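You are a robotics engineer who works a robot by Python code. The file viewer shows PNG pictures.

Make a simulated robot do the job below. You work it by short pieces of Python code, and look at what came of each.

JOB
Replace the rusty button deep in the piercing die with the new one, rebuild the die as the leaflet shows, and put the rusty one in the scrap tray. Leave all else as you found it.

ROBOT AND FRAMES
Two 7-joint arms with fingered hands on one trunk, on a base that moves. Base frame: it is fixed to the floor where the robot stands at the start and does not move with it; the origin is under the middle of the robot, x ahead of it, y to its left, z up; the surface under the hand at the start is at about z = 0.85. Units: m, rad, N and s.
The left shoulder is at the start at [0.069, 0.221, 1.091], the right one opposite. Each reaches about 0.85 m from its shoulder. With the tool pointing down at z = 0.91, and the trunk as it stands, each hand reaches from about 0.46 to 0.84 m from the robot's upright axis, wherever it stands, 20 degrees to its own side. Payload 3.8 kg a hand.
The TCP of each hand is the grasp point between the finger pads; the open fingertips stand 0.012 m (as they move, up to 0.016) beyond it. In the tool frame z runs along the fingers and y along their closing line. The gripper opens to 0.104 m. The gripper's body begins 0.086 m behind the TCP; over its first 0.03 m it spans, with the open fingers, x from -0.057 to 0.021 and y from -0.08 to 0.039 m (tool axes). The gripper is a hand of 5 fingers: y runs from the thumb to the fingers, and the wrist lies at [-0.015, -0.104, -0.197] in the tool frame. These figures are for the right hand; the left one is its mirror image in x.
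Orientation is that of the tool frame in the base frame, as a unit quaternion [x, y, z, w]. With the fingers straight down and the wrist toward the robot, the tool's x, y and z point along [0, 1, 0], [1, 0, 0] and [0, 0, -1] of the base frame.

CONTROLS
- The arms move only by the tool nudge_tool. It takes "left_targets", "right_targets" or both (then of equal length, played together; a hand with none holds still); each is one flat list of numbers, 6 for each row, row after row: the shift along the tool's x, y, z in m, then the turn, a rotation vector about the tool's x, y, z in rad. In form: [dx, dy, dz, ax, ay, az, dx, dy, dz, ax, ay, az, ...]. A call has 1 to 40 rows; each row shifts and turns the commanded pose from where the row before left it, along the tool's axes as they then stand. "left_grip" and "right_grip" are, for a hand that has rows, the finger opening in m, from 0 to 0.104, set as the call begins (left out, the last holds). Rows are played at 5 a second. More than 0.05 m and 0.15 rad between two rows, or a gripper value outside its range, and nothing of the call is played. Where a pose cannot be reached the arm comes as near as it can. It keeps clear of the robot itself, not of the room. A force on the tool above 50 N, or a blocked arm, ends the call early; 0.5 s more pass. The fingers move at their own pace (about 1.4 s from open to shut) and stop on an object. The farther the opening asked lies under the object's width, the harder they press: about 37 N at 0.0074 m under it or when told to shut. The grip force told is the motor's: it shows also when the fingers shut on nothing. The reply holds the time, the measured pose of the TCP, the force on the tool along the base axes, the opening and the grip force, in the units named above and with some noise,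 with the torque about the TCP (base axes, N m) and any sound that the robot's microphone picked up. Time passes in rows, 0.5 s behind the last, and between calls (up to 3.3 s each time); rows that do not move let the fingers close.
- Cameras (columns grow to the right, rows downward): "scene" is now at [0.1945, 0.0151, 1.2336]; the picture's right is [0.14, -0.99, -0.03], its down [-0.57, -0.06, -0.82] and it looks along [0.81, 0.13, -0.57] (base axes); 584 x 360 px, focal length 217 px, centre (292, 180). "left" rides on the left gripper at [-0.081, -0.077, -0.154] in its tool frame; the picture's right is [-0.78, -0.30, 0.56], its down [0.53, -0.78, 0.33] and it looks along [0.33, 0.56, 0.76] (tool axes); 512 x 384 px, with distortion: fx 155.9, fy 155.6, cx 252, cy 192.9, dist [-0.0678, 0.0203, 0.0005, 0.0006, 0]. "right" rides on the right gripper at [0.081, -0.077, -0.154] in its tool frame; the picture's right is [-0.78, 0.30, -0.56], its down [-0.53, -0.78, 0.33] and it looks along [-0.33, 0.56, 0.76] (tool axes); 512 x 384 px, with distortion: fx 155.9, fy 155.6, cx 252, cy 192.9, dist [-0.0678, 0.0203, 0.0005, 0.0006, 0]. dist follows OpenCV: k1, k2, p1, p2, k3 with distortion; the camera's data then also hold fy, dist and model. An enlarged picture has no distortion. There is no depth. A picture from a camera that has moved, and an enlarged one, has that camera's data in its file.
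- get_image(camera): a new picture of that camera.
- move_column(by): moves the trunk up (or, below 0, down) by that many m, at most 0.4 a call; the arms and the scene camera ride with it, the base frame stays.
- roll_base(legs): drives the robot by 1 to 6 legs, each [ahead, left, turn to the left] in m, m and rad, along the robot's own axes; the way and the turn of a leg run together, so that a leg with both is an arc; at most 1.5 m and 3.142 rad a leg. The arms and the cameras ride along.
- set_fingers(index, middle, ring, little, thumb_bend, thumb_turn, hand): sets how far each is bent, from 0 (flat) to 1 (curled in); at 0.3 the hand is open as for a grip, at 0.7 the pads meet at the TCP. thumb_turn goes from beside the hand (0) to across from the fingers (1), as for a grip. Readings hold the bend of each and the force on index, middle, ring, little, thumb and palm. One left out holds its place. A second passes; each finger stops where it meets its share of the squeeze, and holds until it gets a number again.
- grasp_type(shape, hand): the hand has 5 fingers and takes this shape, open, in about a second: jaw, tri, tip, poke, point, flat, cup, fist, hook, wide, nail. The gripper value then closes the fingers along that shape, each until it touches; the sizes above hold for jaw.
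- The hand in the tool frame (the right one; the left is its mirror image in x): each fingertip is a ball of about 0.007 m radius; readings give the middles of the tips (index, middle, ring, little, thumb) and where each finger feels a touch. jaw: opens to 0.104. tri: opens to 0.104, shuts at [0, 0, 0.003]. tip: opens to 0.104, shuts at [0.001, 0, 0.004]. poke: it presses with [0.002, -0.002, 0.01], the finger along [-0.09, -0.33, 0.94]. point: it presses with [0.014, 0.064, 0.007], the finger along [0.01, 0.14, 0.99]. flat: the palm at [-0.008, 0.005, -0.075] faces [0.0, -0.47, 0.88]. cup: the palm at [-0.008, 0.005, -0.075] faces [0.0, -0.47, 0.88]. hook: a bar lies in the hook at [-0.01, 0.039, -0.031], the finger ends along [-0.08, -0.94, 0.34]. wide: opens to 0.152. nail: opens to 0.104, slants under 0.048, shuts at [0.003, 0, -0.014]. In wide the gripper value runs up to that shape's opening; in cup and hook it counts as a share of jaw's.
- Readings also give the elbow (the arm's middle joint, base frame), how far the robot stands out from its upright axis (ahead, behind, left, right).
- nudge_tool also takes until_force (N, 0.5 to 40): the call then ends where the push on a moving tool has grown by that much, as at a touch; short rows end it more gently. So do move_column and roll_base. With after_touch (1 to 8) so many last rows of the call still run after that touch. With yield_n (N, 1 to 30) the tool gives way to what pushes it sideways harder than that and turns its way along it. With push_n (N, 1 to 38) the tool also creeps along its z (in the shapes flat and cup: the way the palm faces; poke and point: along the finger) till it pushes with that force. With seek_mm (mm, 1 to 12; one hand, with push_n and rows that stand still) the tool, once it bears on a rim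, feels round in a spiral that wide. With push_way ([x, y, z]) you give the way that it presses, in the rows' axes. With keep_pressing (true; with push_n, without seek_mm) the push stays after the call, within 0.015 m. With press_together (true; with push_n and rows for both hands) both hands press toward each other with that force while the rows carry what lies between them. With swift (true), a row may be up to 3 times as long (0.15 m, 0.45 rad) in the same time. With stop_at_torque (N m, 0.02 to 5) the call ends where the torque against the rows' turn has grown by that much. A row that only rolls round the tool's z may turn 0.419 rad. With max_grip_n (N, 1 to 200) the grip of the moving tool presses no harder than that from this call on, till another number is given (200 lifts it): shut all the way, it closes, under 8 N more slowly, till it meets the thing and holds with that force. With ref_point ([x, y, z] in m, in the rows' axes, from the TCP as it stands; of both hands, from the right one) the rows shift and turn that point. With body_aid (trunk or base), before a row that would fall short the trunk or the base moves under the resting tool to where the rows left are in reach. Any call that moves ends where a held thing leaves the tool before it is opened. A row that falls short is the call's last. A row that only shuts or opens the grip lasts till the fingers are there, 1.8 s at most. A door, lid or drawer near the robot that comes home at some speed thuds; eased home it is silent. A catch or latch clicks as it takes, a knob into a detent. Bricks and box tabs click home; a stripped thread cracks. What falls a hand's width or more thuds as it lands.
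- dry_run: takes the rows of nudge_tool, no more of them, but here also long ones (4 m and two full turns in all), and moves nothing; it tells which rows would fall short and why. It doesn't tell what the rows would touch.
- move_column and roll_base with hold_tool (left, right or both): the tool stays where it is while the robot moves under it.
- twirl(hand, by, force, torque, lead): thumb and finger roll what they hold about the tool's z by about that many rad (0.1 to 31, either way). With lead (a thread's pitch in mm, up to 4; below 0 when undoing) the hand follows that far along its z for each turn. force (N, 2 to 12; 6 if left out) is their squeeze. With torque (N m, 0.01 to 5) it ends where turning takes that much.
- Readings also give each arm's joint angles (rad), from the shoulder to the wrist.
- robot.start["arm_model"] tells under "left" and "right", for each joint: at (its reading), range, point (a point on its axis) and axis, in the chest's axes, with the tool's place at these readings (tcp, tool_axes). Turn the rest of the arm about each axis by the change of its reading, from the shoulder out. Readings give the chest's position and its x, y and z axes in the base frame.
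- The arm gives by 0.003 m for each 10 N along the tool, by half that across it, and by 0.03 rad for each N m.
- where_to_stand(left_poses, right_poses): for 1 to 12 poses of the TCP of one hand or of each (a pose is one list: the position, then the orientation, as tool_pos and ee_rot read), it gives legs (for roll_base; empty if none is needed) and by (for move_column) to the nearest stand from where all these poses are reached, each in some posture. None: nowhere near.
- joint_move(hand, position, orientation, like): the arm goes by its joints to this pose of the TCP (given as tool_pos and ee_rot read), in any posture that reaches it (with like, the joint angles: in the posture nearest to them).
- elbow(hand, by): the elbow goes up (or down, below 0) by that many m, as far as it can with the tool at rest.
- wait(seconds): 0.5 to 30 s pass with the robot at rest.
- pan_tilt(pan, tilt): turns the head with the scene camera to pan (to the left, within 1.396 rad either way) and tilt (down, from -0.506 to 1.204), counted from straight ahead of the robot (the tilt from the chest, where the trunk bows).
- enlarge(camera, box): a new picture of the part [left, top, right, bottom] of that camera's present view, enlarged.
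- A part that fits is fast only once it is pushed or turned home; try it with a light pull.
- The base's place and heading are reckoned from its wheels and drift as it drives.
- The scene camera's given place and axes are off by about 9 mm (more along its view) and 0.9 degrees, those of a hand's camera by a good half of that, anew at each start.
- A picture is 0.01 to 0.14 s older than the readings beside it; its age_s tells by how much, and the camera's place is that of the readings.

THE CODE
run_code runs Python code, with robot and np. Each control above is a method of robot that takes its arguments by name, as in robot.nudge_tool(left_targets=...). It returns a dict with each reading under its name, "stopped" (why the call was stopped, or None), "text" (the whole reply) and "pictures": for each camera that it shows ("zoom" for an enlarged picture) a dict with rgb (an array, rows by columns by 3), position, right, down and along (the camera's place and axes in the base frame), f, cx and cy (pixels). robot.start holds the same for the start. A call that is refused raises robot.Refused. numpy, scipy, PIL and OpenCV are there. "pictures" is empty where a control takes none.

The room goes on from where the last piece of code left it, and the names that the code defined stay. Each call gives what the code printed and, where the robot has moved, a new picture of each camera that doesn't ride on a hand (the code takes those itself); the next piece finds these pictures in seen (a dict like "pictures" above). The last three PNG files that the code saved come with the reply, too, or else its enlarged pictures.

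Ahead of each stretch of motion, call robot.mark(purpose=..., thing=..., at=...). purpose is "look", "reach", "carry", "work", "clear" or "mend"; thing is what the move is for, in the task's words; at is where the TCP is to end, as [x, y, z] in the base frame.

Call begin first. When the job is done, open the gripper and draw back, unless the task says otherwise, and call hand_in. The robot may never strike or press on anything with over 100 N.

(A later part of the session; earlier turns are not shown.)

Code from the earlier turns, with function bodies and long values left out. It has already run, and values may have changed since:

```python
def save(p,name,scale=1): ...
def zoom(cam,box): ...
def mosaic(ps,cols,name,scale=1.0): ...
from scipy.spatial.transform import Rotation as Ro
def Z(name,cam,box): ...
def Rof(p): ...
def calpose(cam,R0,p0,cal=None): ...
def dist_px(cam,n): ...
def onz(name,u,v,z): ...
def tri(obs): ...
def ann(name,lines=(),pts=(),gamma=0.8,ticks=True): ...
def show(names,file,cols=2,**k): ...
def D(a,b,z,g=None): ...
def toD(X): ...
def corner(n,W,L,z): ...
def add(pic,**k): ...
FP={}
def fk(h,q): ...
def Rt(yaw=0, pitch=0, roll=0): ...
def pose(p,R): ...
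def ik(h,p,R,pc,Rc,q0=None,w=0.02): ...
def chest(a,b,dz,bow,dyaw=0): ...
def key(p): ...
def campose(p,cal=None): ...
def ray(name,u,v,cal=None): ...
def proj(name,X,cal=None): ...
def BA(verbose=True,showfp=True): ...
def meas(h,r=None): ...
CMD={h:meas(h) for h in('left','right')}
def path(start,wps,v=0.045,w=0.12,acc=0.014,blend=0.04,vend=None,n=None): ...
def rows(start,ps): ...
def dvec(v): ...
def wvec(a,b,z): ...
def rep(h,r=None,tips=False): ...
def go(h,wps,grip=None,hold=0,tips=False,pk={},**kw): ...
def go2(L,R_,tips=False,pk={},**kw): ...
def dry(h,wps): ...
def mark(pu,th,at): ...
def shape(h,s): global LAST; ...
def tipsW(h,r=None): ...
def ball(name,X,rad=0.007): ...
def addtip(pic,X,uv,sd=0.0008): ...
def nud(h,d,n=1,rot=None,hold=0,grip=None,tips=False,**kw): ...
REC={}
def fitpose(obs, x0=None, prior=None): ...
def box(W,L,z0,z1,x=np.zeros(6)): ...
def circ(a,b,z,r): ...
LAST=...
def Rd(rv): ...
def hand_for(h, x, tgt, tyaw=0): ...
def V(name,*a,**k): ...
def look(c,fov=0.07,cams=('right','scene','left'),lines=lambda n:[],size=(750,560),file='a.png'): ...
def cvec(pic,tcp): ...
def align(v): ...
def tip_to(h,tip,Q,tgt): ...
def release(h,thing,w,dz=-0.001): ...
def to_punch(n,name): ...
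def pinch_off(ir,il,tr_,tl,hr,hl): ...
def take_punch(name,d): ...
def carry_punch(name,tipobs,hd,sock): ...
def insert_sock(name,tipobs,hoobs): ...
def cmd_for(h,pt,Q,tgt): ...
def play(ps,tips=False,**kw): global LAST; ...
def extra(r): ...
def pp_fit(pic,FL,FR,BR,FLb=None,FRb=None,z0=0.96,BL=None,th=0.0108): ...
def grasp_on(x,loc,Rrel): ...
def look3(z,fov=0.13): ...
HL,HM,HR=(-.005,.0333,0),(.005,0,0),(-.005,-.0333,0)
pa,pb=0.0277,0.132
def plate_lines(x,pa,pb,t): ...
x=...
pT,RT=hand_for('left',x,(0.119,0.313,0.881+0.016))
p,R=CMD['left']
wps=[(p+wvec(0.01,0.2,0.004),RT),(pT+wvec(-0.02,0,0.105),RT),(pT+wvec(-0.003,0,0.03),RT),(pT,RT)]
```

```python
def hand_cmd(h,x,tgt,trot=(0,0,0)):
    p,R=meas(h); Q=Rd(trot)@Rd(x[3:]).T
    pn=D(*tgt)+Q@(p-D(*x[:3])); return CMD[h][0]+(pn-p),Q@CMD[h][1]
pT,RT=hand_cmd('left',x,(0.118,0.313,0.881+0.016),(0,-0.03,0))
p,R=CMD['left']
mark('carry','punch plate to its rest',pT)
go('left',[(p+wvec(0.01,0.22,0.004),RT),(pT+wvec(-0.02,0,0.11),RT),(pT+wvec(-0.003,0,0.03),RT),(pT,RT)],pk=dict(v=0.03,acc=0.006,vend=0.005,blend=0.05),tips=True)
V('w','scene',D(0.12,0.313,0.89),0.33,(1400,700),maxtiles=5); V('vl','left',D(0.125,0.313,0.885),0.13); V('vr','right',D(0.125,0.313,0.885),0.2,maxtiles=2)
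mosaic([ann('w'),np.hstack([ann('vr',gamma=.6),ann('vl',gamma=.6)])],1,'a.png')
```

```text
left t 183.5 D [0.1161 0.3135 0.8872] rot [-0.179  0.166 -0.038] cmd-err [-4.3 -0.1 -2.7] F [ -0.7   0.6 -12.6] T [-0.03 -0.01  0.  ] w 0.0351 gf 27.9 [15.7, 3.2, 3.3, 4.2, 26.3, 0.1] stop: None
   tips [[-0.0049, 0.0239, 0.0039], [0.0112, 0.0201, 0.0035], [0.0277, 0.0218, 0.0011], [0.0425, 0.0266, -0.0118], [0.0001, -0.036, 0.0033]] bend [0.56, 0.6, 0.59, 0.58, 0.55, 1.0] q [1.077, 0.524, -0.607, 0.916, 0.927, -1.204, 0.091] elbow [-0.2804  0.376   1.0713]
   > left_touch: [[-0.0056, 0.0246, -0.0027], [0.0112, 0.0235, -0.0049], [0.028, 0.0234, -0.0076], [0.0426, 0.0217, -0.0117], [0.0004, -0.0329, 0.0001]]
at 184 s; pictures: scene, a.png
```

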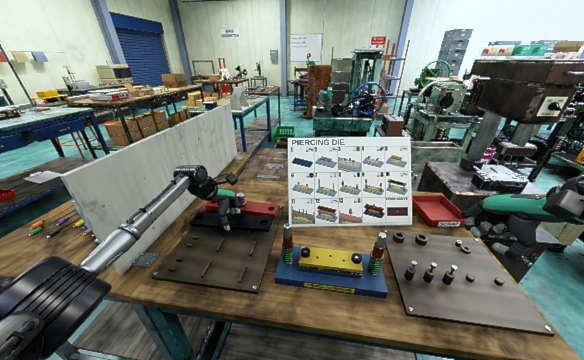

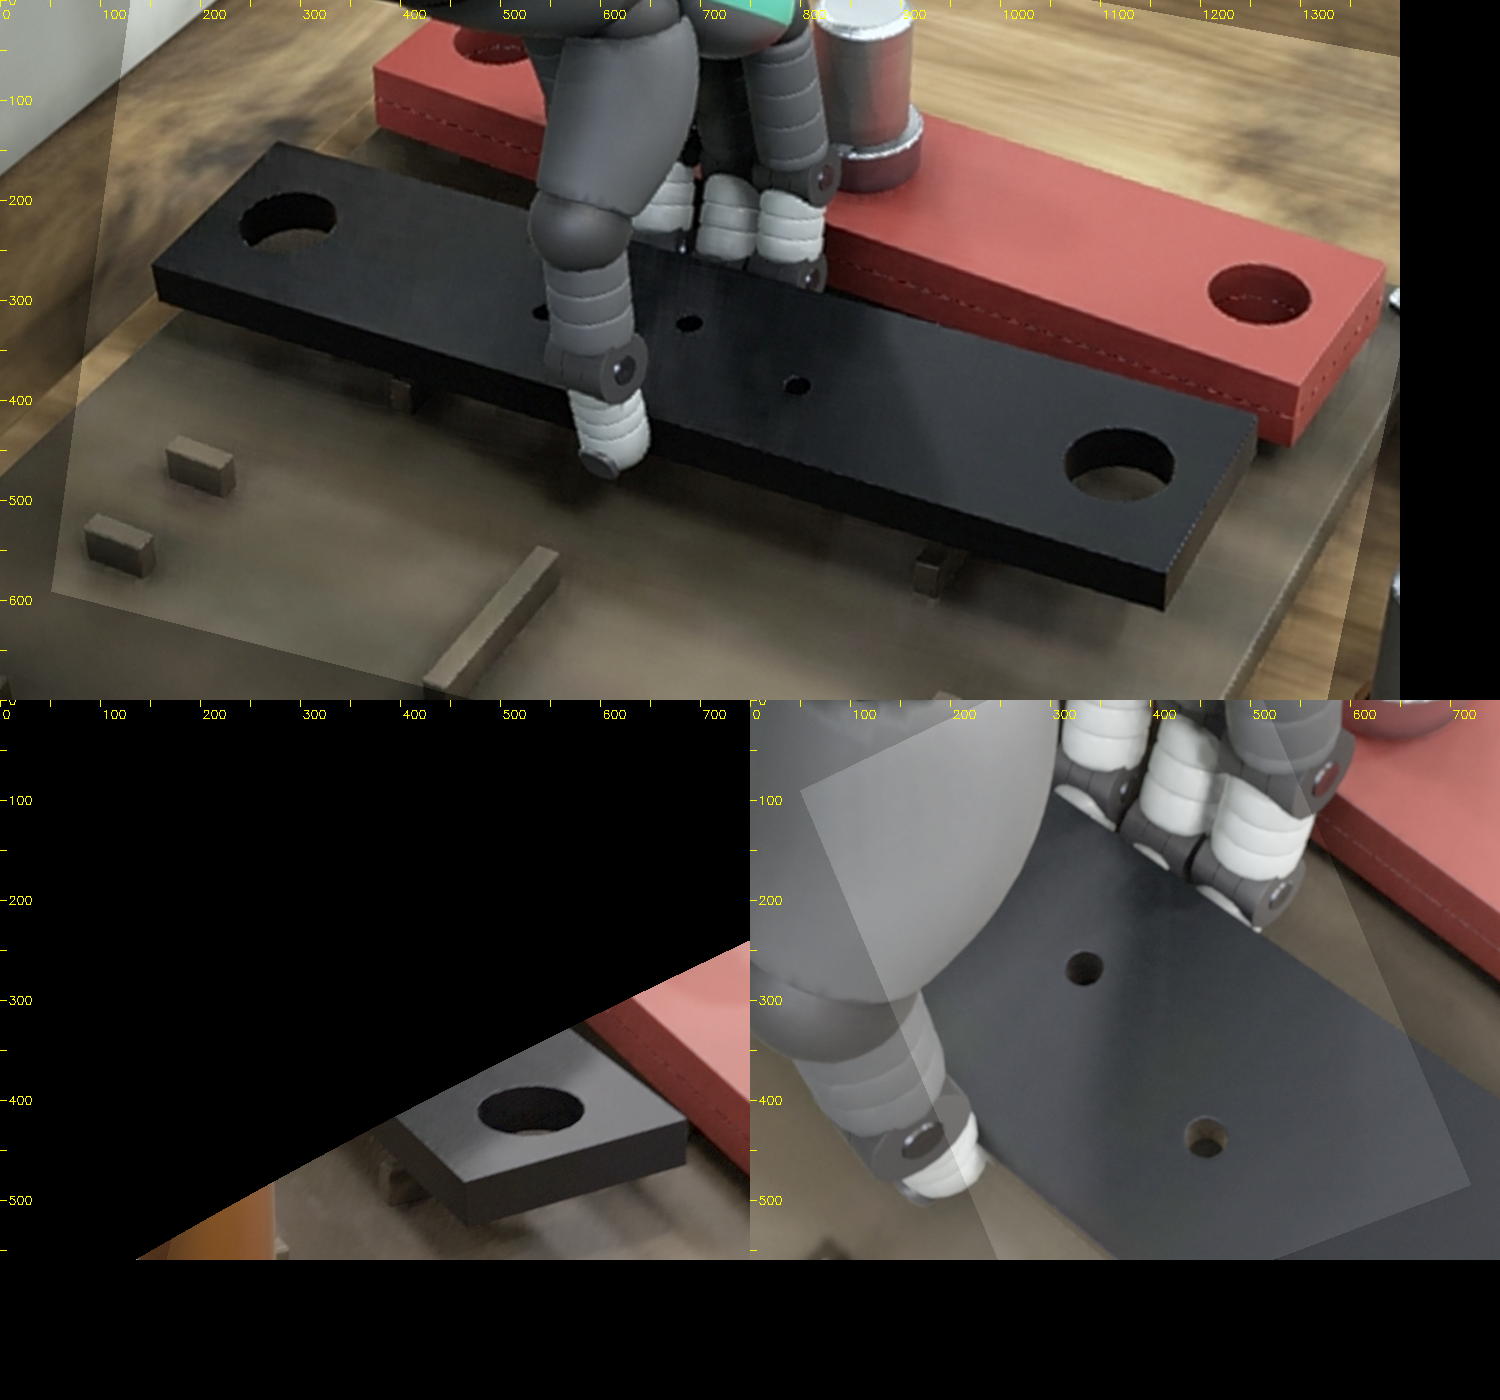

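```python
x=fitpose([('w',(pa,pb,0),277,141),('w',(-pa,pb,0),152,264),('w',(-pa,-pb,0),1168,573),('w',(pa,-pb,0),1257,416),('w',HM,689,323),('w',HR,797,385),
 ('w',(0,0.11,0),288,221),('w',(0,-0.11,0),1119,464),('vl',HM,334,268),('vl',HR,456,437),('vr',(-pa,-pb,0),466,481),('vr',(pa,-pb,0),687,418)],[0.118,0.313,0.897,0,0,0])
print([toD(t).round(4) for t in tipsW('left')])
for u,v in [(398,378),(927,561)]: print(toD(onz('w',u,v,0.87)))
```

```text
pose [ 0.1142  0.3157  0.897  -0.0368 -0.0518  0.0042] res [-3.4 -0.1 -4.2  0.  -0.9  0.7  1.1  0.4 -0.9  1.4 -0.6  2.1 -2.4  1.4  0.   1.3  5.2 -3.1  7.3 -0.7 -3.2 -1.4 -3.5 -1.1]
[array([0.1389, 0.3068, 0.8804]), array([0.1356, 0.3229, 0.8785]), array([0.138 , 0.3394, 0.8776]), array([0.1453, 0.356 , 0.8867]), array([0.0801, 0.3149, 0.8898])]
[0.0983 0.3847 0.87  ]
[0.0982 0.2431 0.87  ]
at 184 s; pictures: none, as the robot has not moved
```

```python
p,R=CMD['left']; R2=Rd((0.033,0.0,0))@R
mark('carry','punch plate onto its rest',p+wvec(0.004,0,-0.016))
go('left',[(p+wvec(0.004,-0.001,-0.006),R2),(p+wvec(0.004,-0.001,-0.02),R2)],pk=dict(v=0.004,acc=0.003,blend=0.003),until_force=7,tips=True)
V('w','scene',D(0.12,0.313,0.88),0.33,(1400,700),maxtiles=5); V('vl','left',D(0.125,0.313,0.875),0.13); V('vr','right',D(0.125,0.2,0.875),0.12,maxtiles=2)
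mosaic([ann('w'),np.hstack([ann('vr',gamma=.6),ann('vl',gamma=.6)])],1,'a.png')
```

```text
left t 185.2 D [0.1197 0.3123 0.8778] rot [-0.142  0.159 -0.033] cmd-err [-4.7 -0.3  7.9] F [ 0.9  0.5 -8.9] T [ 0.01 -0.1  -0.04] w 0.0347 gf 27.9 [15.5, 5.4, 4.3, 4.2, 26.5, 0.1] stop: stopped in row 6 (left hand): the force on the tool changed by as much as was asked; the commanded pose now lies on the row's line, as far along as the tool got
   tips [[-0.005, 0.0246, 0.004], [0.0116, 0.0191, 0.0027], [0.0277, 0.0208, -0.0001], [0.0433, 0.0252, -0.0133], [-0.001, -0.0362, 0.0029]] bend [0.57, 0.61, 0.6, 0.58, 0.55, 1.0] q [1.084, 0.503, -0.628, 0.892, 0.887, -1.18, 0.094] elbow [-0.2807  0.3689  1.0705]
   > left_touch: [[-0.0061, 0.0253, -0.0036], [0.0114, 0.0207, 0.0001], [0.0291, 0.0218, -0.0049], [0.0428, 0.0213, -0.0127], [-0.0001, -0.0336, -0.0002]]
at 185 s; pictures: scene, a.png
```

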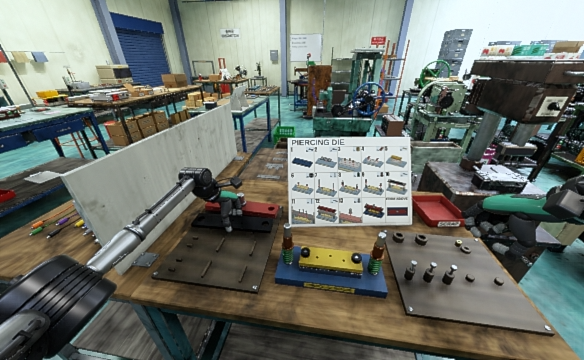

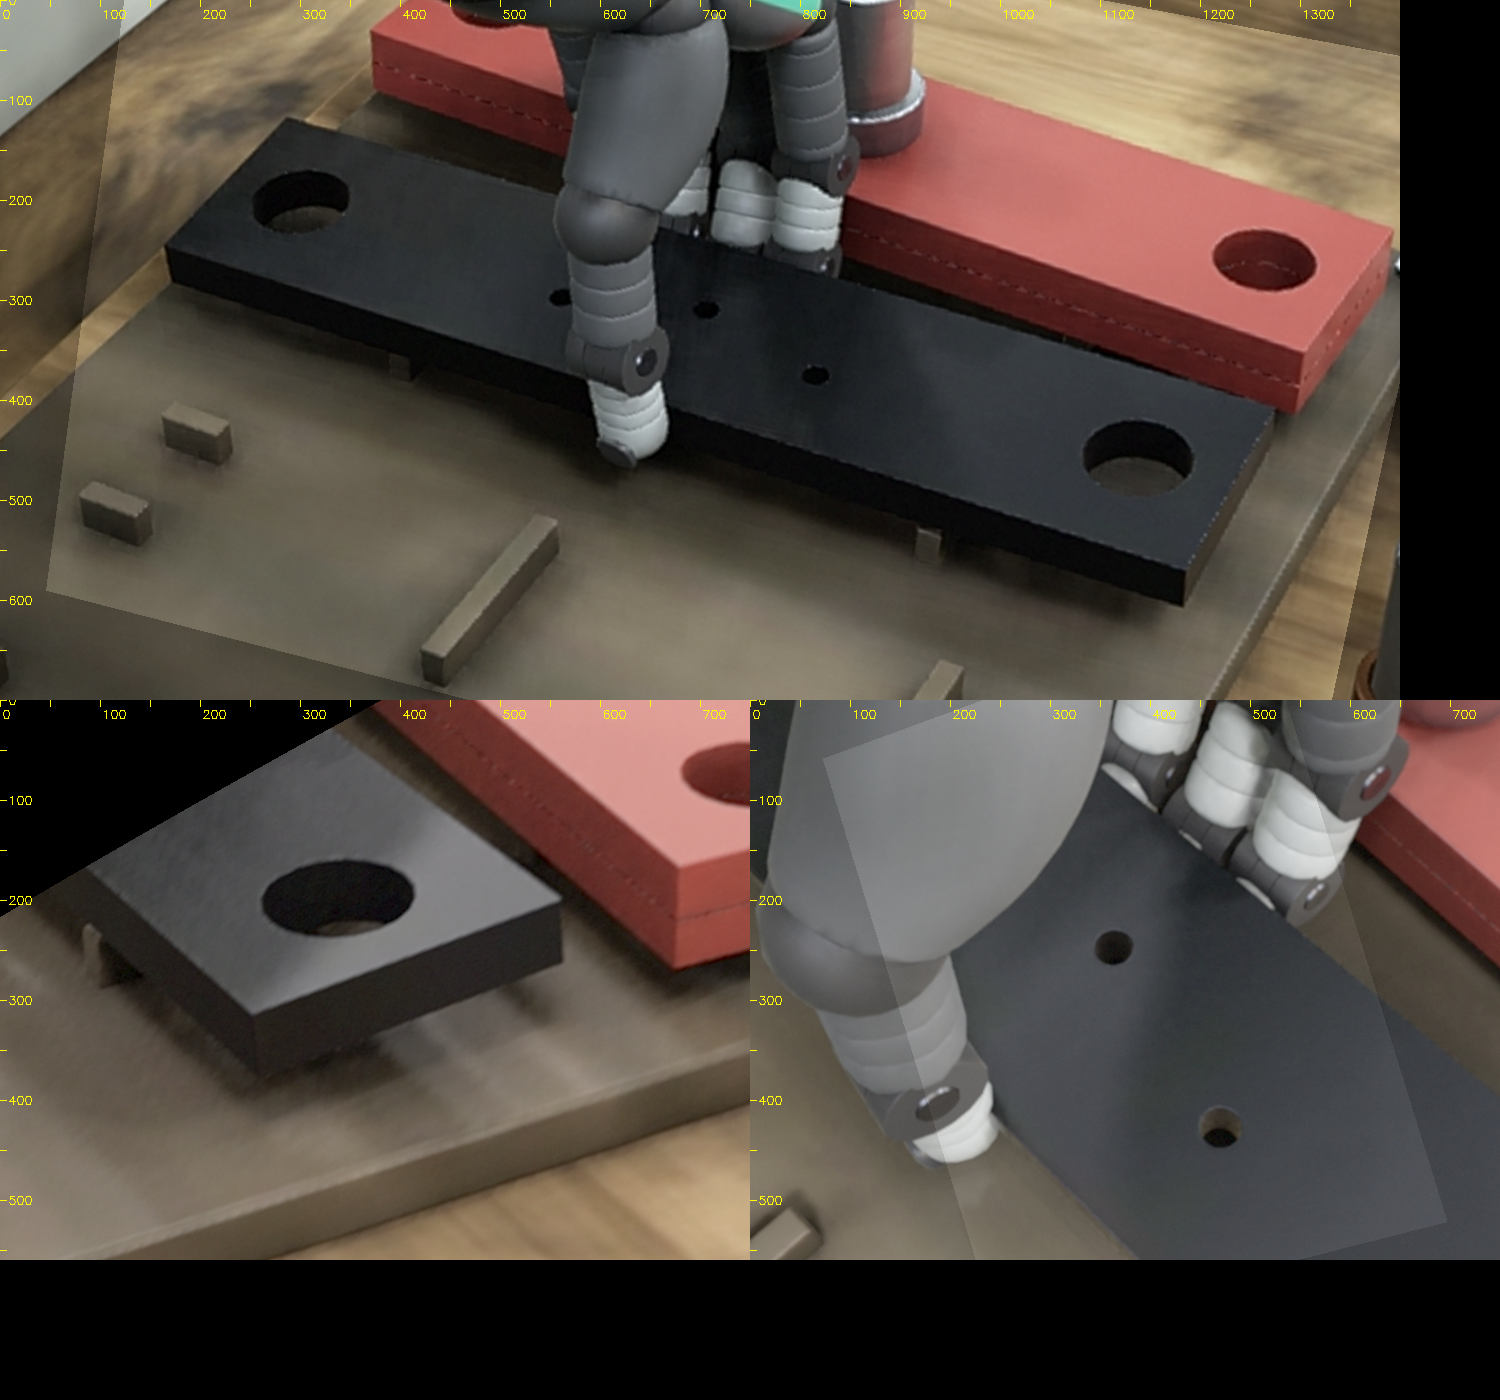

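```python
piv=tipsW('left')[1]; p,R=CMD['left']
ps=[]
for k in (1,2,3):
    Q=Rd((0,-0.027*k,0)); ps.append((piv+Q@(p-piv)+wvec(0.0005*k,0,0),Q@R))
mark('carry','punch plate onto its rest',ps[-1][0])
play({'left':ps},tips=True)
REC['pp_place']=meas('left')
mark('clear','punch plate',CMD['left'][0])
nud('left',(0,0,0),1,hold=2,grip=0.064,tips=True)
V('w','scene',D(0.12,0.313,0.88),0.33,(1400,700),maxtiles=5); V('vl','left',D(0.125,0.313,0.875),0.13); V('vr','right',D(0.125,0.2,0.875),0.12,maxtiles=2)
mosaic([ann('w'),np.hstack([ann('vr',gamma=.6),ann('vl',gamma=.6)])],1,'a.png')
print([toD(t).round(4) for t in tipsW('left')])
```

```text
left t 186.1 D [0.1207 0.3126 0.8764] rot [-0.142  0.084 -0.044] cmd-err [-0.   0.3  0.1] F [ 0.1  1.1 -7.7] T [0.08 0.09 0.  ] w 0.0347 gf 27.9 [16.5, 3.0, 2.9, 4.6, 25.9, 0.0] stop: None
   tips [[-0.005, 0.0246, 0.004], [0.0116, 0.0191, 0.0027], [0.0277, 0.0208, -0.0001], [0.0433, 0.0252, -0.0133], [-0.001, -0.0362, 0.0029]] bend [0.57, 0.61, 0.6, 0.58, 0.55, 1.0] q [1.009, 0.55, -0.607, 1.011, 0.878, -1.119, 0.127] elbow [-0.2949  0.3838  1.0589]
   > left_touch: [[-0.0062, 0.0253, -0.0034], [0.0112, 0.0238, -0.0039], [0.028, 0.0225, -0.0077], [0.0429, 0.0203, -0.0113], [-0.0001, -0.0329, -0.0014]]
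left t 188.3 D [0.1211 0.3095 0.8789] rot [-0.145  0.077 -0.041] cmd-err [ 0.4 -2.8  2.6] F [ 0.2 -0.   3.7] T [ 0.03 -0.18 -0.01] w 0.0667 gf 0.1 [0.0, 3.4, 0.1, 0.0, 0.0, 0.1] stop: None
   tips [[-0.007, 0.0397, 0.0041], [0.0112, 0.0436, 0.0039], [0.0271, 0.0394, 0.0004], [0.0418, 0.041, -0.0119], [0.0002, -0.0401, 0.003]] bend [0.45, 0.42, 0.45, 0.46, 0.45, 0.99] q [1.007, 0.55, -0.606, 1.014, 0.878, -1.114, 0.129] elbow [-0.2949  0.3838  1.0589]
   > left_mean force: [-1.33, 1.03, 0.11]
   > left_touch: [-, [0.0143, 0.0441, 0.0128], -, -, -]
   > right_mean force: [0.1, 0.15, -0.01]
[array([0.1601, 0.3002, 0.873 ]), array([0.1647, 0.318 , 0.8702]), array([0.1613, 0.3344, 0.8717]), array([0.1644, 0.3506, 0.8815]), array([0.081 , 0.3111, 0.8789])]
at 188 s; pictures: scene, a.png
```

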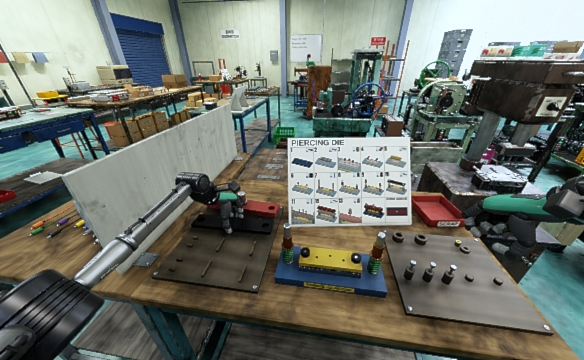

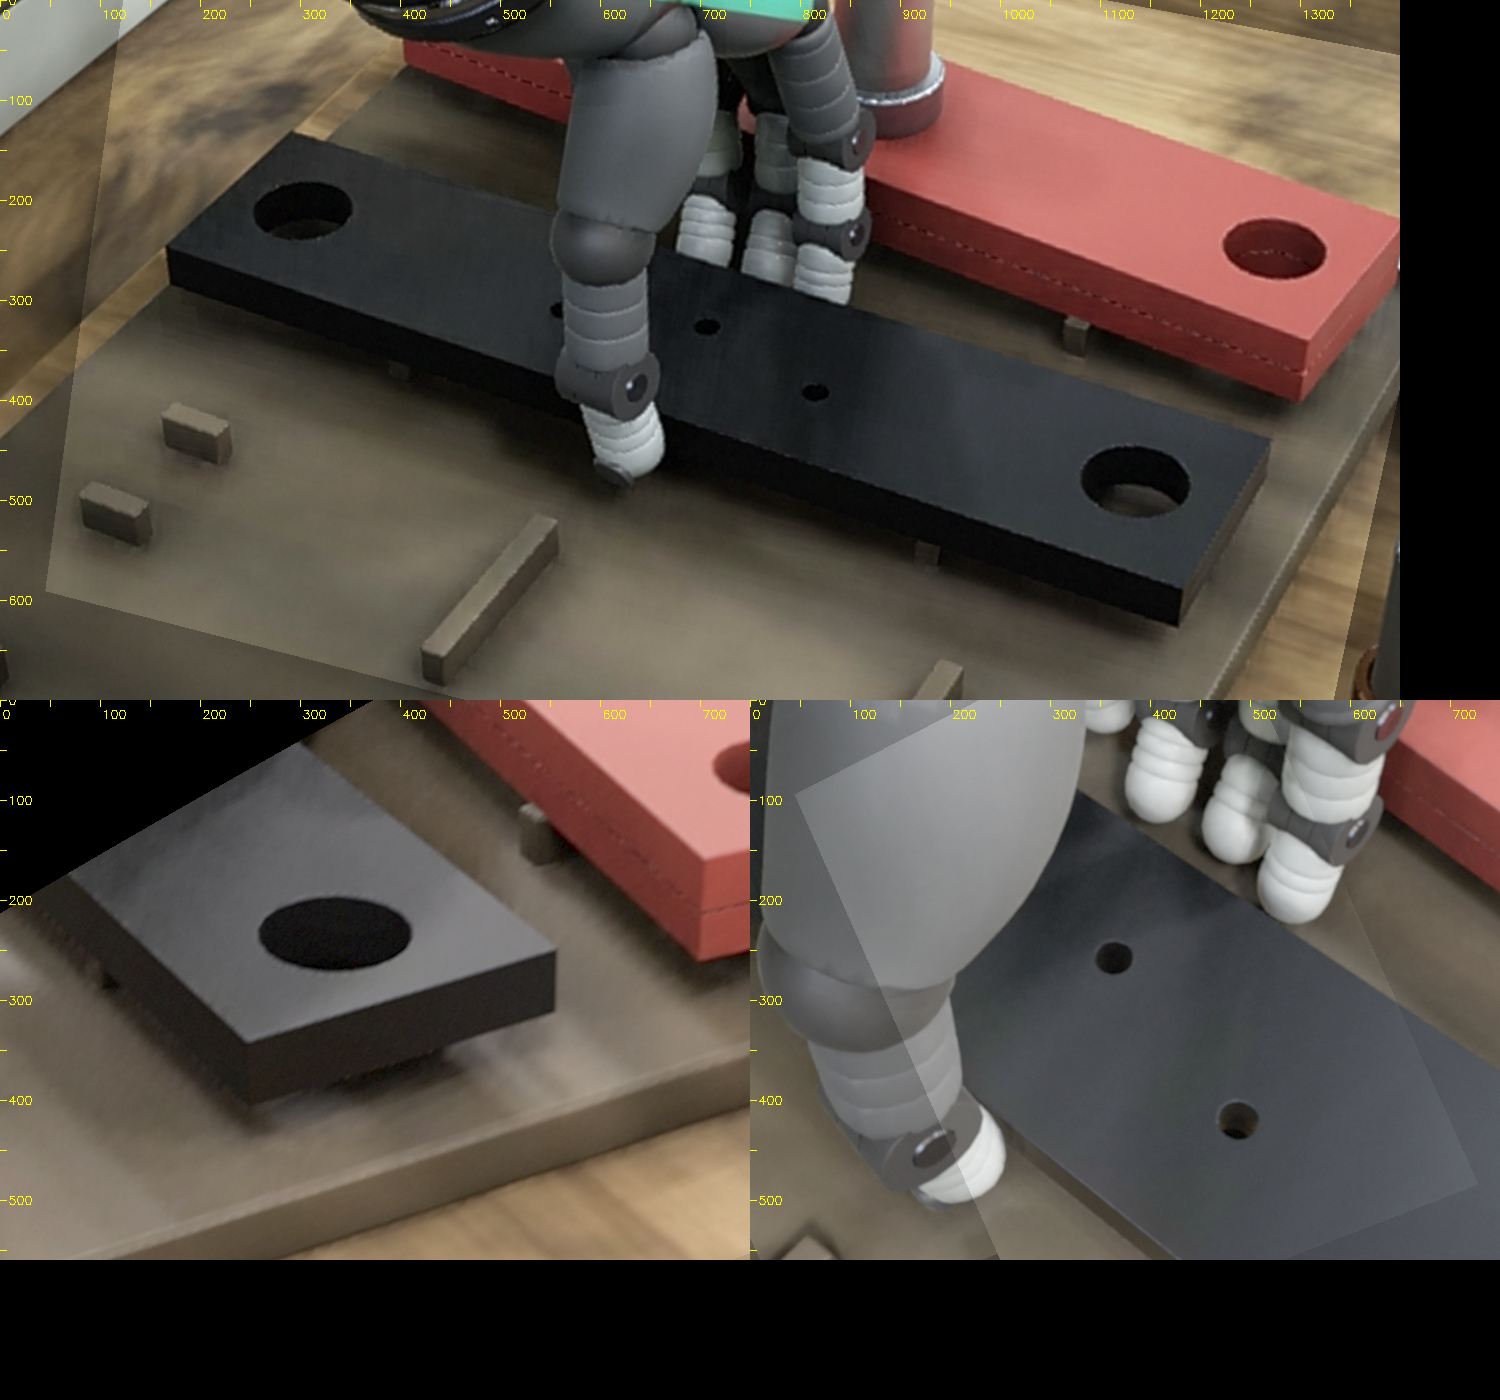

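```python
xpp=fitpose([('w',(pa,pb,0),291,131),('w',(-pa,pb,0),167,246),('w',(-pa,-pb,0),1181,591),('w',(pa,-pb,0),1272,438),('w',HM,706,326),('w',HR,815,392),
 ('w',(0,0.11,0),303,211),('w',(0,-0.11,0),1136,481),('vl',HM,364,257),('vl',HR,488,419),('vr',(-pa,-pb,0),247,341),('vr',(pa,-pb,0),556,248)],[0.118,0.313,0.881,0,0,0],prior=[.05,.05,.001,.003,.003,.2])
REC['pp_rest']=xpp
V('n1','scene',D(0,0.06,0.915),0.06,maxtiles=4); V('n2','scene',D(0,-0.06,0.915),0.06,maxtiles=4); V('n3','right',D(0,0.06,0.915),0.06,maxtiles=4); V('n4','right',D(0,-0.06,0.915),0.06,maxtiles=4)
show(['n1','n2','n3','n4'],'a.png',2,gamma=.55)
```

```text
pose [ 0.1191  0.3137  0.8835 -0.0002 -0.0044  0.0043] res [-1.1 -0.4 -2.9 -0.   0.1 -1.8 -2.2  2.4 -0.4  1.7 -1.4  1.2 -0.6  0.  -2.8  1.3  4.4 -0.1  4.7  0.4 -0.3 -1.1 -0.5 -0.8]
at 188 s; pictures: a.png
```

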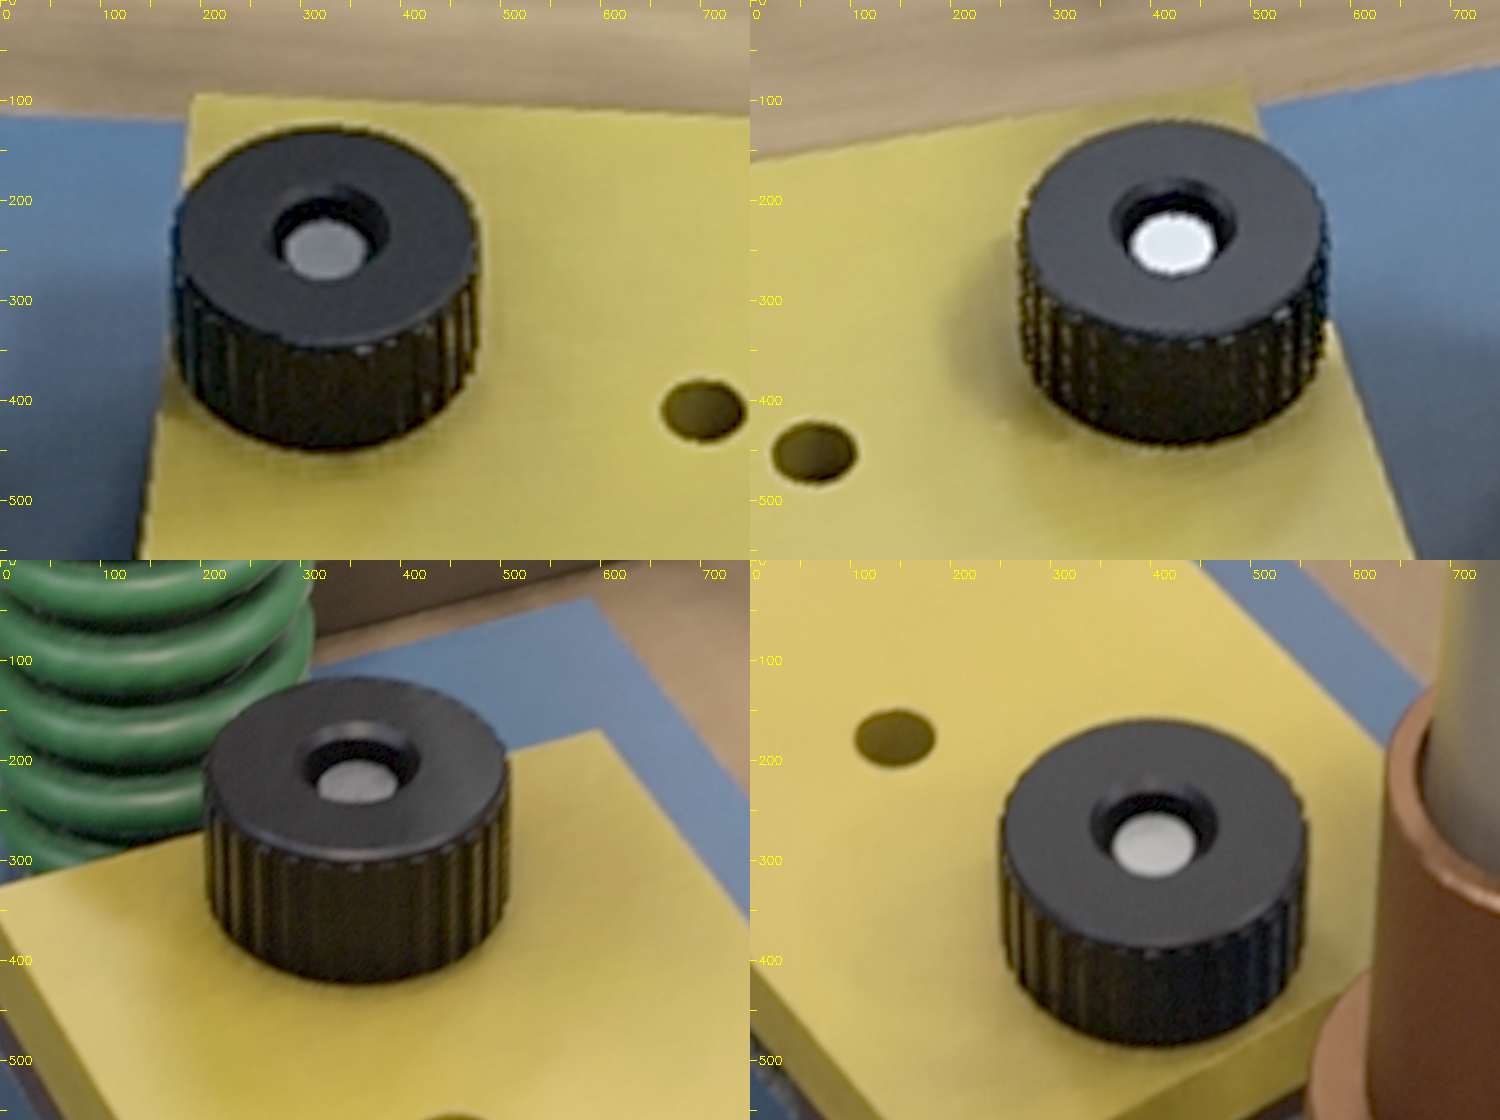

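```python
for n,o in dict(nutL=[('n1',327,233),('n3',358,204)],studL=[('n1',326,248),('n3',357,224)],nutR=[('n2',424,227),('n4',404,268)],studR=[('n2',422,243),('n4',403,284)]).items():
    X,e=tri(o); print(n,toD(X),e); FP[n]=X
print('dia',np.linalg.norm(onz('n3',205,204,FP['nutL'][2])-onz('n3',511,204,FP['nutL'][2])),'stud',np.linalg.norm(onz('n4',361,284,FP['studR'][2])-onz('n4',446,284,FP['studR'][2])))
print('holeR',toD(tri([('n2',64,452),('n4',144,178)])[0]))
print('stripper far left',toD(tri([('n1',195,94),('n3',600,170)])[0]))
for n,c,uv in [('n3','nutL',(358,423)),('n4','nutR',(404,487)),('n1','nutL',(325,451))]:
    c=toD(FP[c]); 
    for z in (0.9065,0.9075,0.9085): print(n,z,proj(n,circ(c[0],c[1],z,0.012))[:,1].max(),uv[1])
print(LAST['text'][-900:])
```

```text
nutL [0.0002 0.0638 0.92  ] [0.0001 0.0001]
studL [0.0002 0.0639 0.918 ] [0.0002 0.0002]
nutR [-0.     -0.064   0.9202] [0. 0.]
studR [-0.     -0.0639  0.9182] [0.0001 0.0001]
dia 0.024463107204912578 stud 0.006710020901575566
holeR [-0.005  -0.0333  0.9066]
stripper far left [0.0281 0.0767 0.9063]
n3 0.9065 428.8837123626426 423
n3 0.9075 419.20523143638127 423
n3 0.9085 409.49847359039836 423
n4 0.9065 495.91828269912116 487
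n4 0.9075 488.04609478377324 487
n4 0.9085 480.13930054560495 487
n1 0.9065 458.85907927984704 451
n1 0.9075 450.57298842160037 451
n1 0.9085 442.26622171695016 451
]
right_force: [-0.3, 0.2, -0.4]
right_mean force: [0.1, 0.15, -0.01]
right_wrist_torque: [0.03, -0.01, 0.01]
right_width: 0.0238
right_gripper_force: 0.1
right_shape: nail
right_bend: [0.71, 0.93, 0.95, 0.96, 0.5, 1.0]
right_finger forces: [0.0, 0.0, 0.1, 0.0, 0.0, 0.0]
right_fingertips: [[0.003, 0.0205, -0.0128], [-0.0088, -0.0045, -0.0468], [-0.0254, -0.0085, -0.0557], [-0.0365, -0.0081, -0.0613], [0.003, -0.0191, -0.0155]]
right_joint angles: [0.888, 1.258, -0.59, 1.894, 1.365, -1.218, 0.108]
right_elbow: [0.1481, -0.2229, 1.1394]
left joints allow a turn about the tool's z of: [0.698, -1.396]
trunk travel left (down, up): [-0.272, 0.185]
robot x, y, heading: [0.1725, 0.287, -0.301]
stands out: [0.746, 0.381, 0.43, 0.568]
chest position: [0.1645, 0.2869, 1.1998]
chest axes: [[0.9509, -0.2958, -0.0909], [0.297, 0.9549, 0.0003], [0.0868, -0.0273, 0.9959]]
head pan, tilt: [0.145, 0.405]
at 188 s; pictures: none, as the robot has not moved
```

```python
NL=toD(FP['nutL']); NR=toD(FP['nutR'])
pR=D(NL[0],NL[1]-0.001,0.945)
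wR=[(D(-0.02,-0.03,1.03),Rt(0.15)),(D(0,NL[1]-0.004,1.0),Rt(0.05)),(pR,Rt(0.0))]
p,R=CMD['left']
wL=[(p+wvec(-0.001,0,0.035),R),(D(0.09,0.315,0.99),Rt(-0.2)),(D(-0.02,0.32,1.03),Rt(-0.4))]
dry('right',wR+[(D(NL[0],NL[1],0.919),Rt(0))])
mark('reach','left nut',pR)
shape('right','tip')
go2(wL,wR,right_grip=0.042,max_grip_n=25,tips=True,pk=dict(v=0.04,acc=0.01,vend=0.008))
look(D(0,0.064,0.93),0.1)
```

```text
every row is in reach
right fingertips at the last pose, as now bent (base frame): [[0.726, 0.16, 0.932], [0.7, 0.156, 0.966], [0.691, 0.142, 0.975], [0.688, 0.131, 0.981], [0.688, 0.172, 0.934]]
right t 189.2 D [-0.0401 -0.289   1.0311] rot [-0.002  0.004  0.402] cmd-err [-0.5  1.1  0.8] F [ 0.3 -0.1 -0.2] T [-0.01  0.01 -0.02] w 0.0923 gf 0.0 [0.0, 0.0, 0.0, 0.0, 0.1, 0.0] stop: None
   tips [[-0.0003, 0.0581, 0.002], [-0.0088, -0.0045, -0.0468], [-0.0254, -0.0085, -0.0557], [-0.0365, -0.0081, -0.0613], [0.0019, -0.0583, 0.0019]] bend [0.32, 0.93, 0.95, 0.96, 0.33, 0.97] q [0.888, 1.258, -0.59, 1.894, 1.365, -1.218, 0.108] elbow [-0.4179 -0.4702  1.1394]
   > left_touch: [-, [0.0152, 0.0379, 0.0121], -, -, -]
left t 193.6 D [-0.0186  0.3205  1.0305] rot [-0.002  0.011 -0.402] cmd-err [1.4 0.5 0.5] F [0.4 0.  0.3] T [-0.   -0.02  0.01] w 0.0638 gf 0.0 [0.0, 0.1, 0.1, 0.0, 0.1, 0.1] stop: None
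   tips [[-0.007, 0.0397, 0.0041], [0.0122, 0.039, 0.0048], [0.0271, 0.0394, 0.0004], [0.0418, 0.041, -0.0119], [0.0002, -0.0401, 0.003]] bend [0.45, 0.45, 0.45, 0.46, 0.46, 0.99] q [0.817, 1.012, -0.407, 1.817, 1.192, -1.396, 0.066] elbow [-0.383   0.4869  1.0916]
right t 193.6 D [0.0004 0.0626 0.9468] rot [0.001 0.004 0.002] cmd-err [ 0.2 -0.2  1.8] F [-0.1  0.3 -0.4] T [ 0.01 -0.04 -0.02] w 0.0418 gf 0.1 [0.0, 0.0, 0.0, 0.0, 0.1, 0.0] stop: None
   tips [[-0.0001, 0.0281, 0.0043], [-0.0088, -0.0045, -0.0468], [-0.0258, -0.0075, -0.0552], [-0.0365, -0.0081, -0.0613], [-0.0003, -0.0286, 0.003]] bend [0.54, 0.93, 0.95, 0.96, 0.53, 1.0] q [1.164, 0.222, -1.141, 1.571, 0.483, -1.564, 1.091] elbow [-0.2523 -0.2396  1.067 ]
at 194 s; pictures: scene, a.png
```

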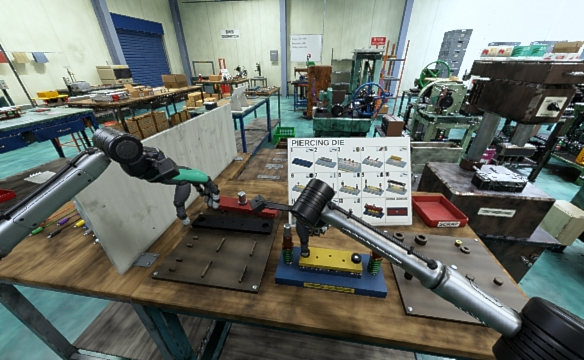

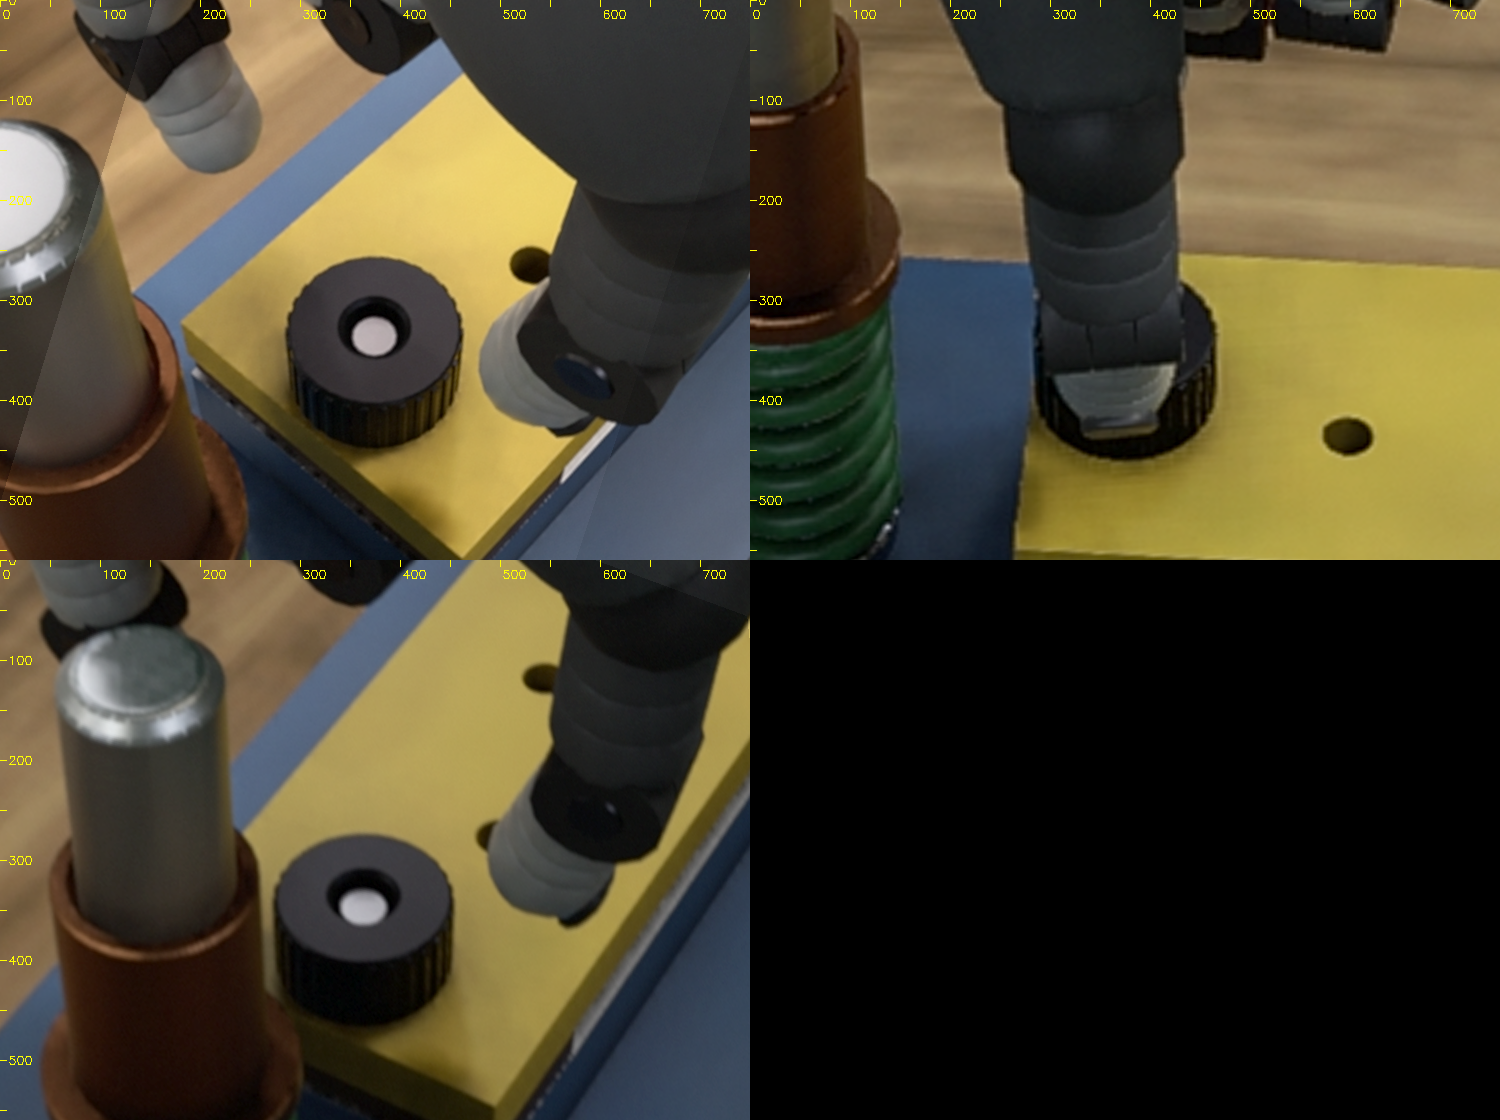

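```python
nr=onz('vr',374,323,0.920); print('nut by own cam',toD(nr),'by left',toD(onz('vl',363,333,0.920)))
T=tipsW('right'); print(toD(T[0]),toD(T[4]))
mosaic([ann(n,lines=[ball(n,T[0]),ball(n,T[4])],gamma=.6) for n in ('vr','vs','vl')],2,'a.png')
```

```text
nut by own cam [-0.0004  0.0646  0.92  ] by left [0.0012 0.0653 0.92  ]
[0.0285 0.0626 0.9424] [-0.0282  0.0623  0.9439]
at 194 s; pictures: a.png
```

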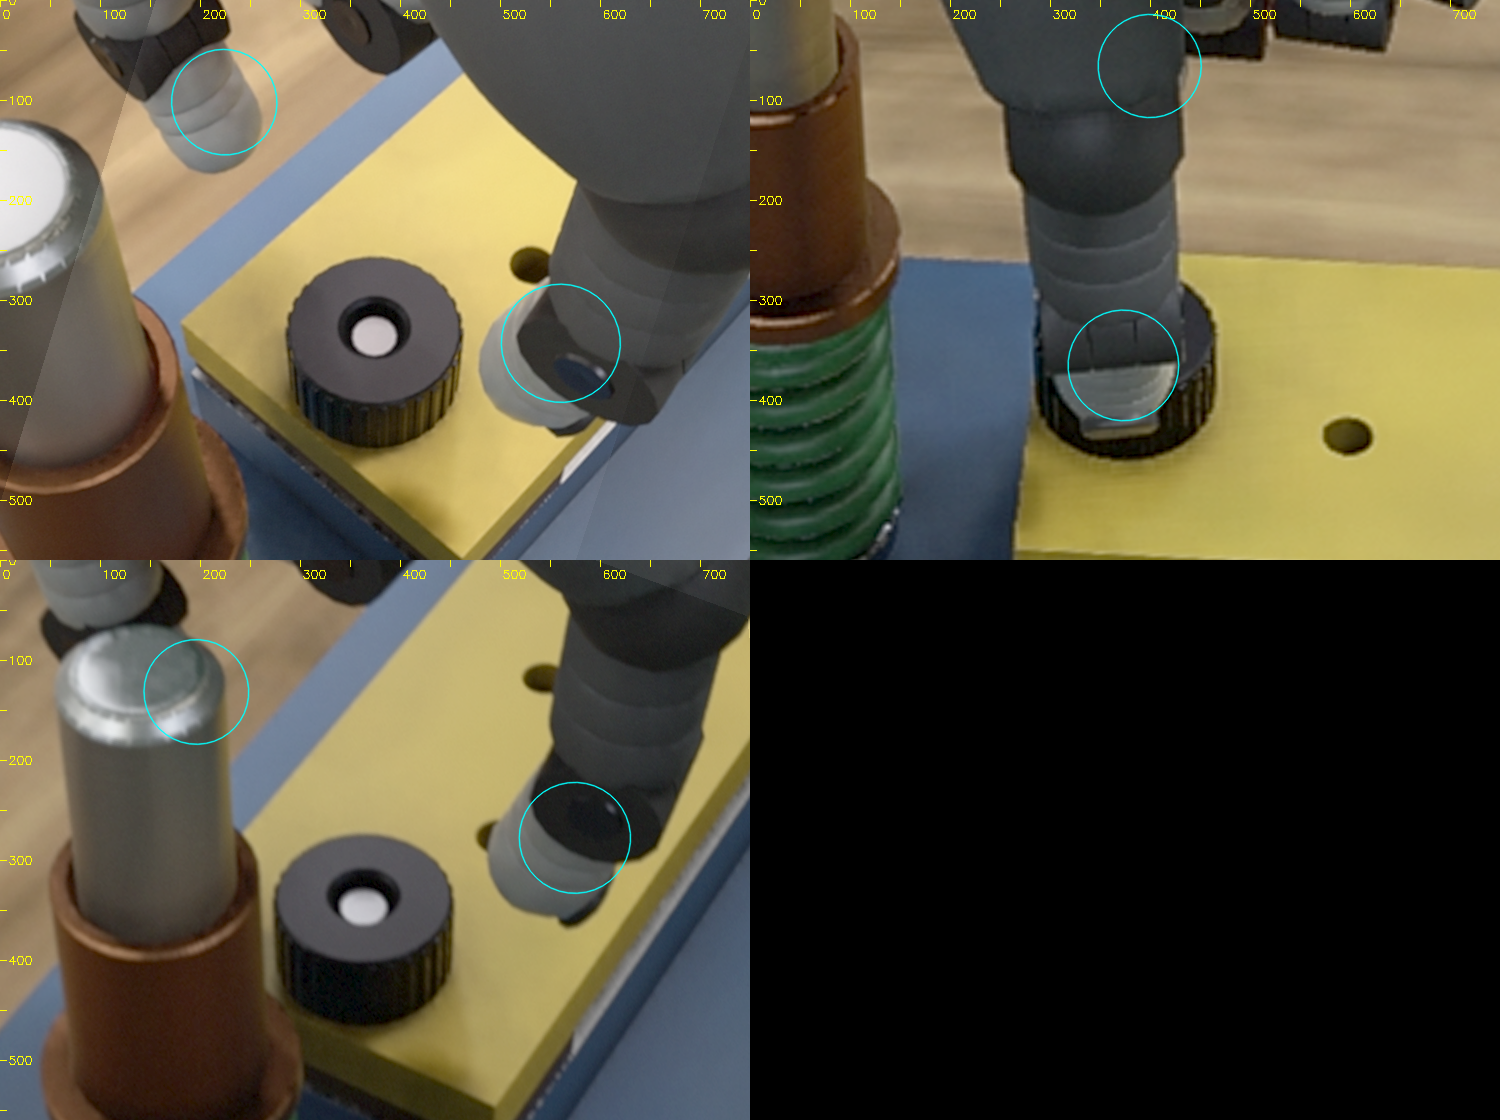

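```python
tt,e=tri([('vr',535,370),('vl',543,302),('vs',367,378)]); print(toD(tt),e)
ti=onz('vr',218,128,tt[2]-0.001); print(toD(ti))
n_,e=tri([('vr',374,323),('vl',363,333)]); print(toD(n_),e)
```

```text
[-0.0255  0.0637  0.9383] [0.0012 0.001  0.0004]
[0.0293 0.0637 0.9373]
[0.0012 0.0638 0.9181] [0.0008 0.0008]
at 194 s; pictures: none, as the robot has not moved
```

```python
mark('reach','left nut',CMD['right'][0]+wvec(-0.0007,0,-0.024))
nud('right',(-0.0007,0,-0.024),4,grip=0.032,until_force=4,tips=True)
def twirl(h,**k):
    global LAST
    LAST=robot.twirl(hand=h,**k); rep(h,tips=True); extra(LAST); CMD[h]=meas(h)
    print([l for l in LAST['text'].split('\n') if ':' not in l or 'roll' in l or 'twirl' in l or 'sound' in l])
mark('work','undo the left nut',CMD['right'][0])
twirl('right',by=-6.28,lead=-1.25,force=10)
look(D(0,0.064,0.915),0.06)
```

```text
right t 195.0 D [-0.0021  0.065   0.9207] rot [0.001 0.004 0.002] cmd-err [-1.7  2.2 -0.9] F [-1.1 -0.2  0. ] T [0.02 0.02 0.  ] w 0.0311 gf 0.0 [0.1, 0.1, 0.1, 0.0, 0.0, 0.0] stop: None
   tips [[-0.0002, 0.0224, 0.0036], [-0.0088, -0.0045, -0.0468], [-0.0258, -0.0075, -0.0552], [-0.0365, -0.0081, -0.0613], [0.0003, -0.0237, 0.0024]] bend [0.57, 0.93, 0.95, 0.96, 0.58, 1.0] q [1.127, 0.223, -1.162, 1.557, 0.45, -1.522, 1.103] elbow [-0.2603 -0.2374  1.0584]
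right t 260.7 D [0.0039 0.0541 0.9217] rot [ 0.035 -0.023  2.205] cmd-err [ 4.9 -9.5  0.4] F [ 0.8  0.  -0.2] T [ 0.04  0.02 -0.02] w 0.0476 gf 0.0 [0.1, 0.0, 0.1, 0.0, 0.0, 0.0] stop: None
   tips [[0.0001, 0.0313, 0.0048], [-0.0088, -0.0045, -0.0468], [-0.0258, -0.0075, -0.0552], [-0.0366, -0.0082, -0.0621], [0.0006, -0.0317, 0.0025]] bend [0.51, 0.93, 0.95, 0.96, 0.51, 1.0] q [1.464, -0.187, -0.941, 0.223, 1.538, -1.689, -1.819] elbow [-0.2306 -0.1196  1.1531]
   > left_mean force: [0.04, 0.11, -0.01]
   > right_mean force: [-0.29, 0.09, 0.31]
   > fingers rolled: -2.827
   > strokes: 5
['fingers rolled: -2.827']
at 261 s; pictures: scene, a.png
```

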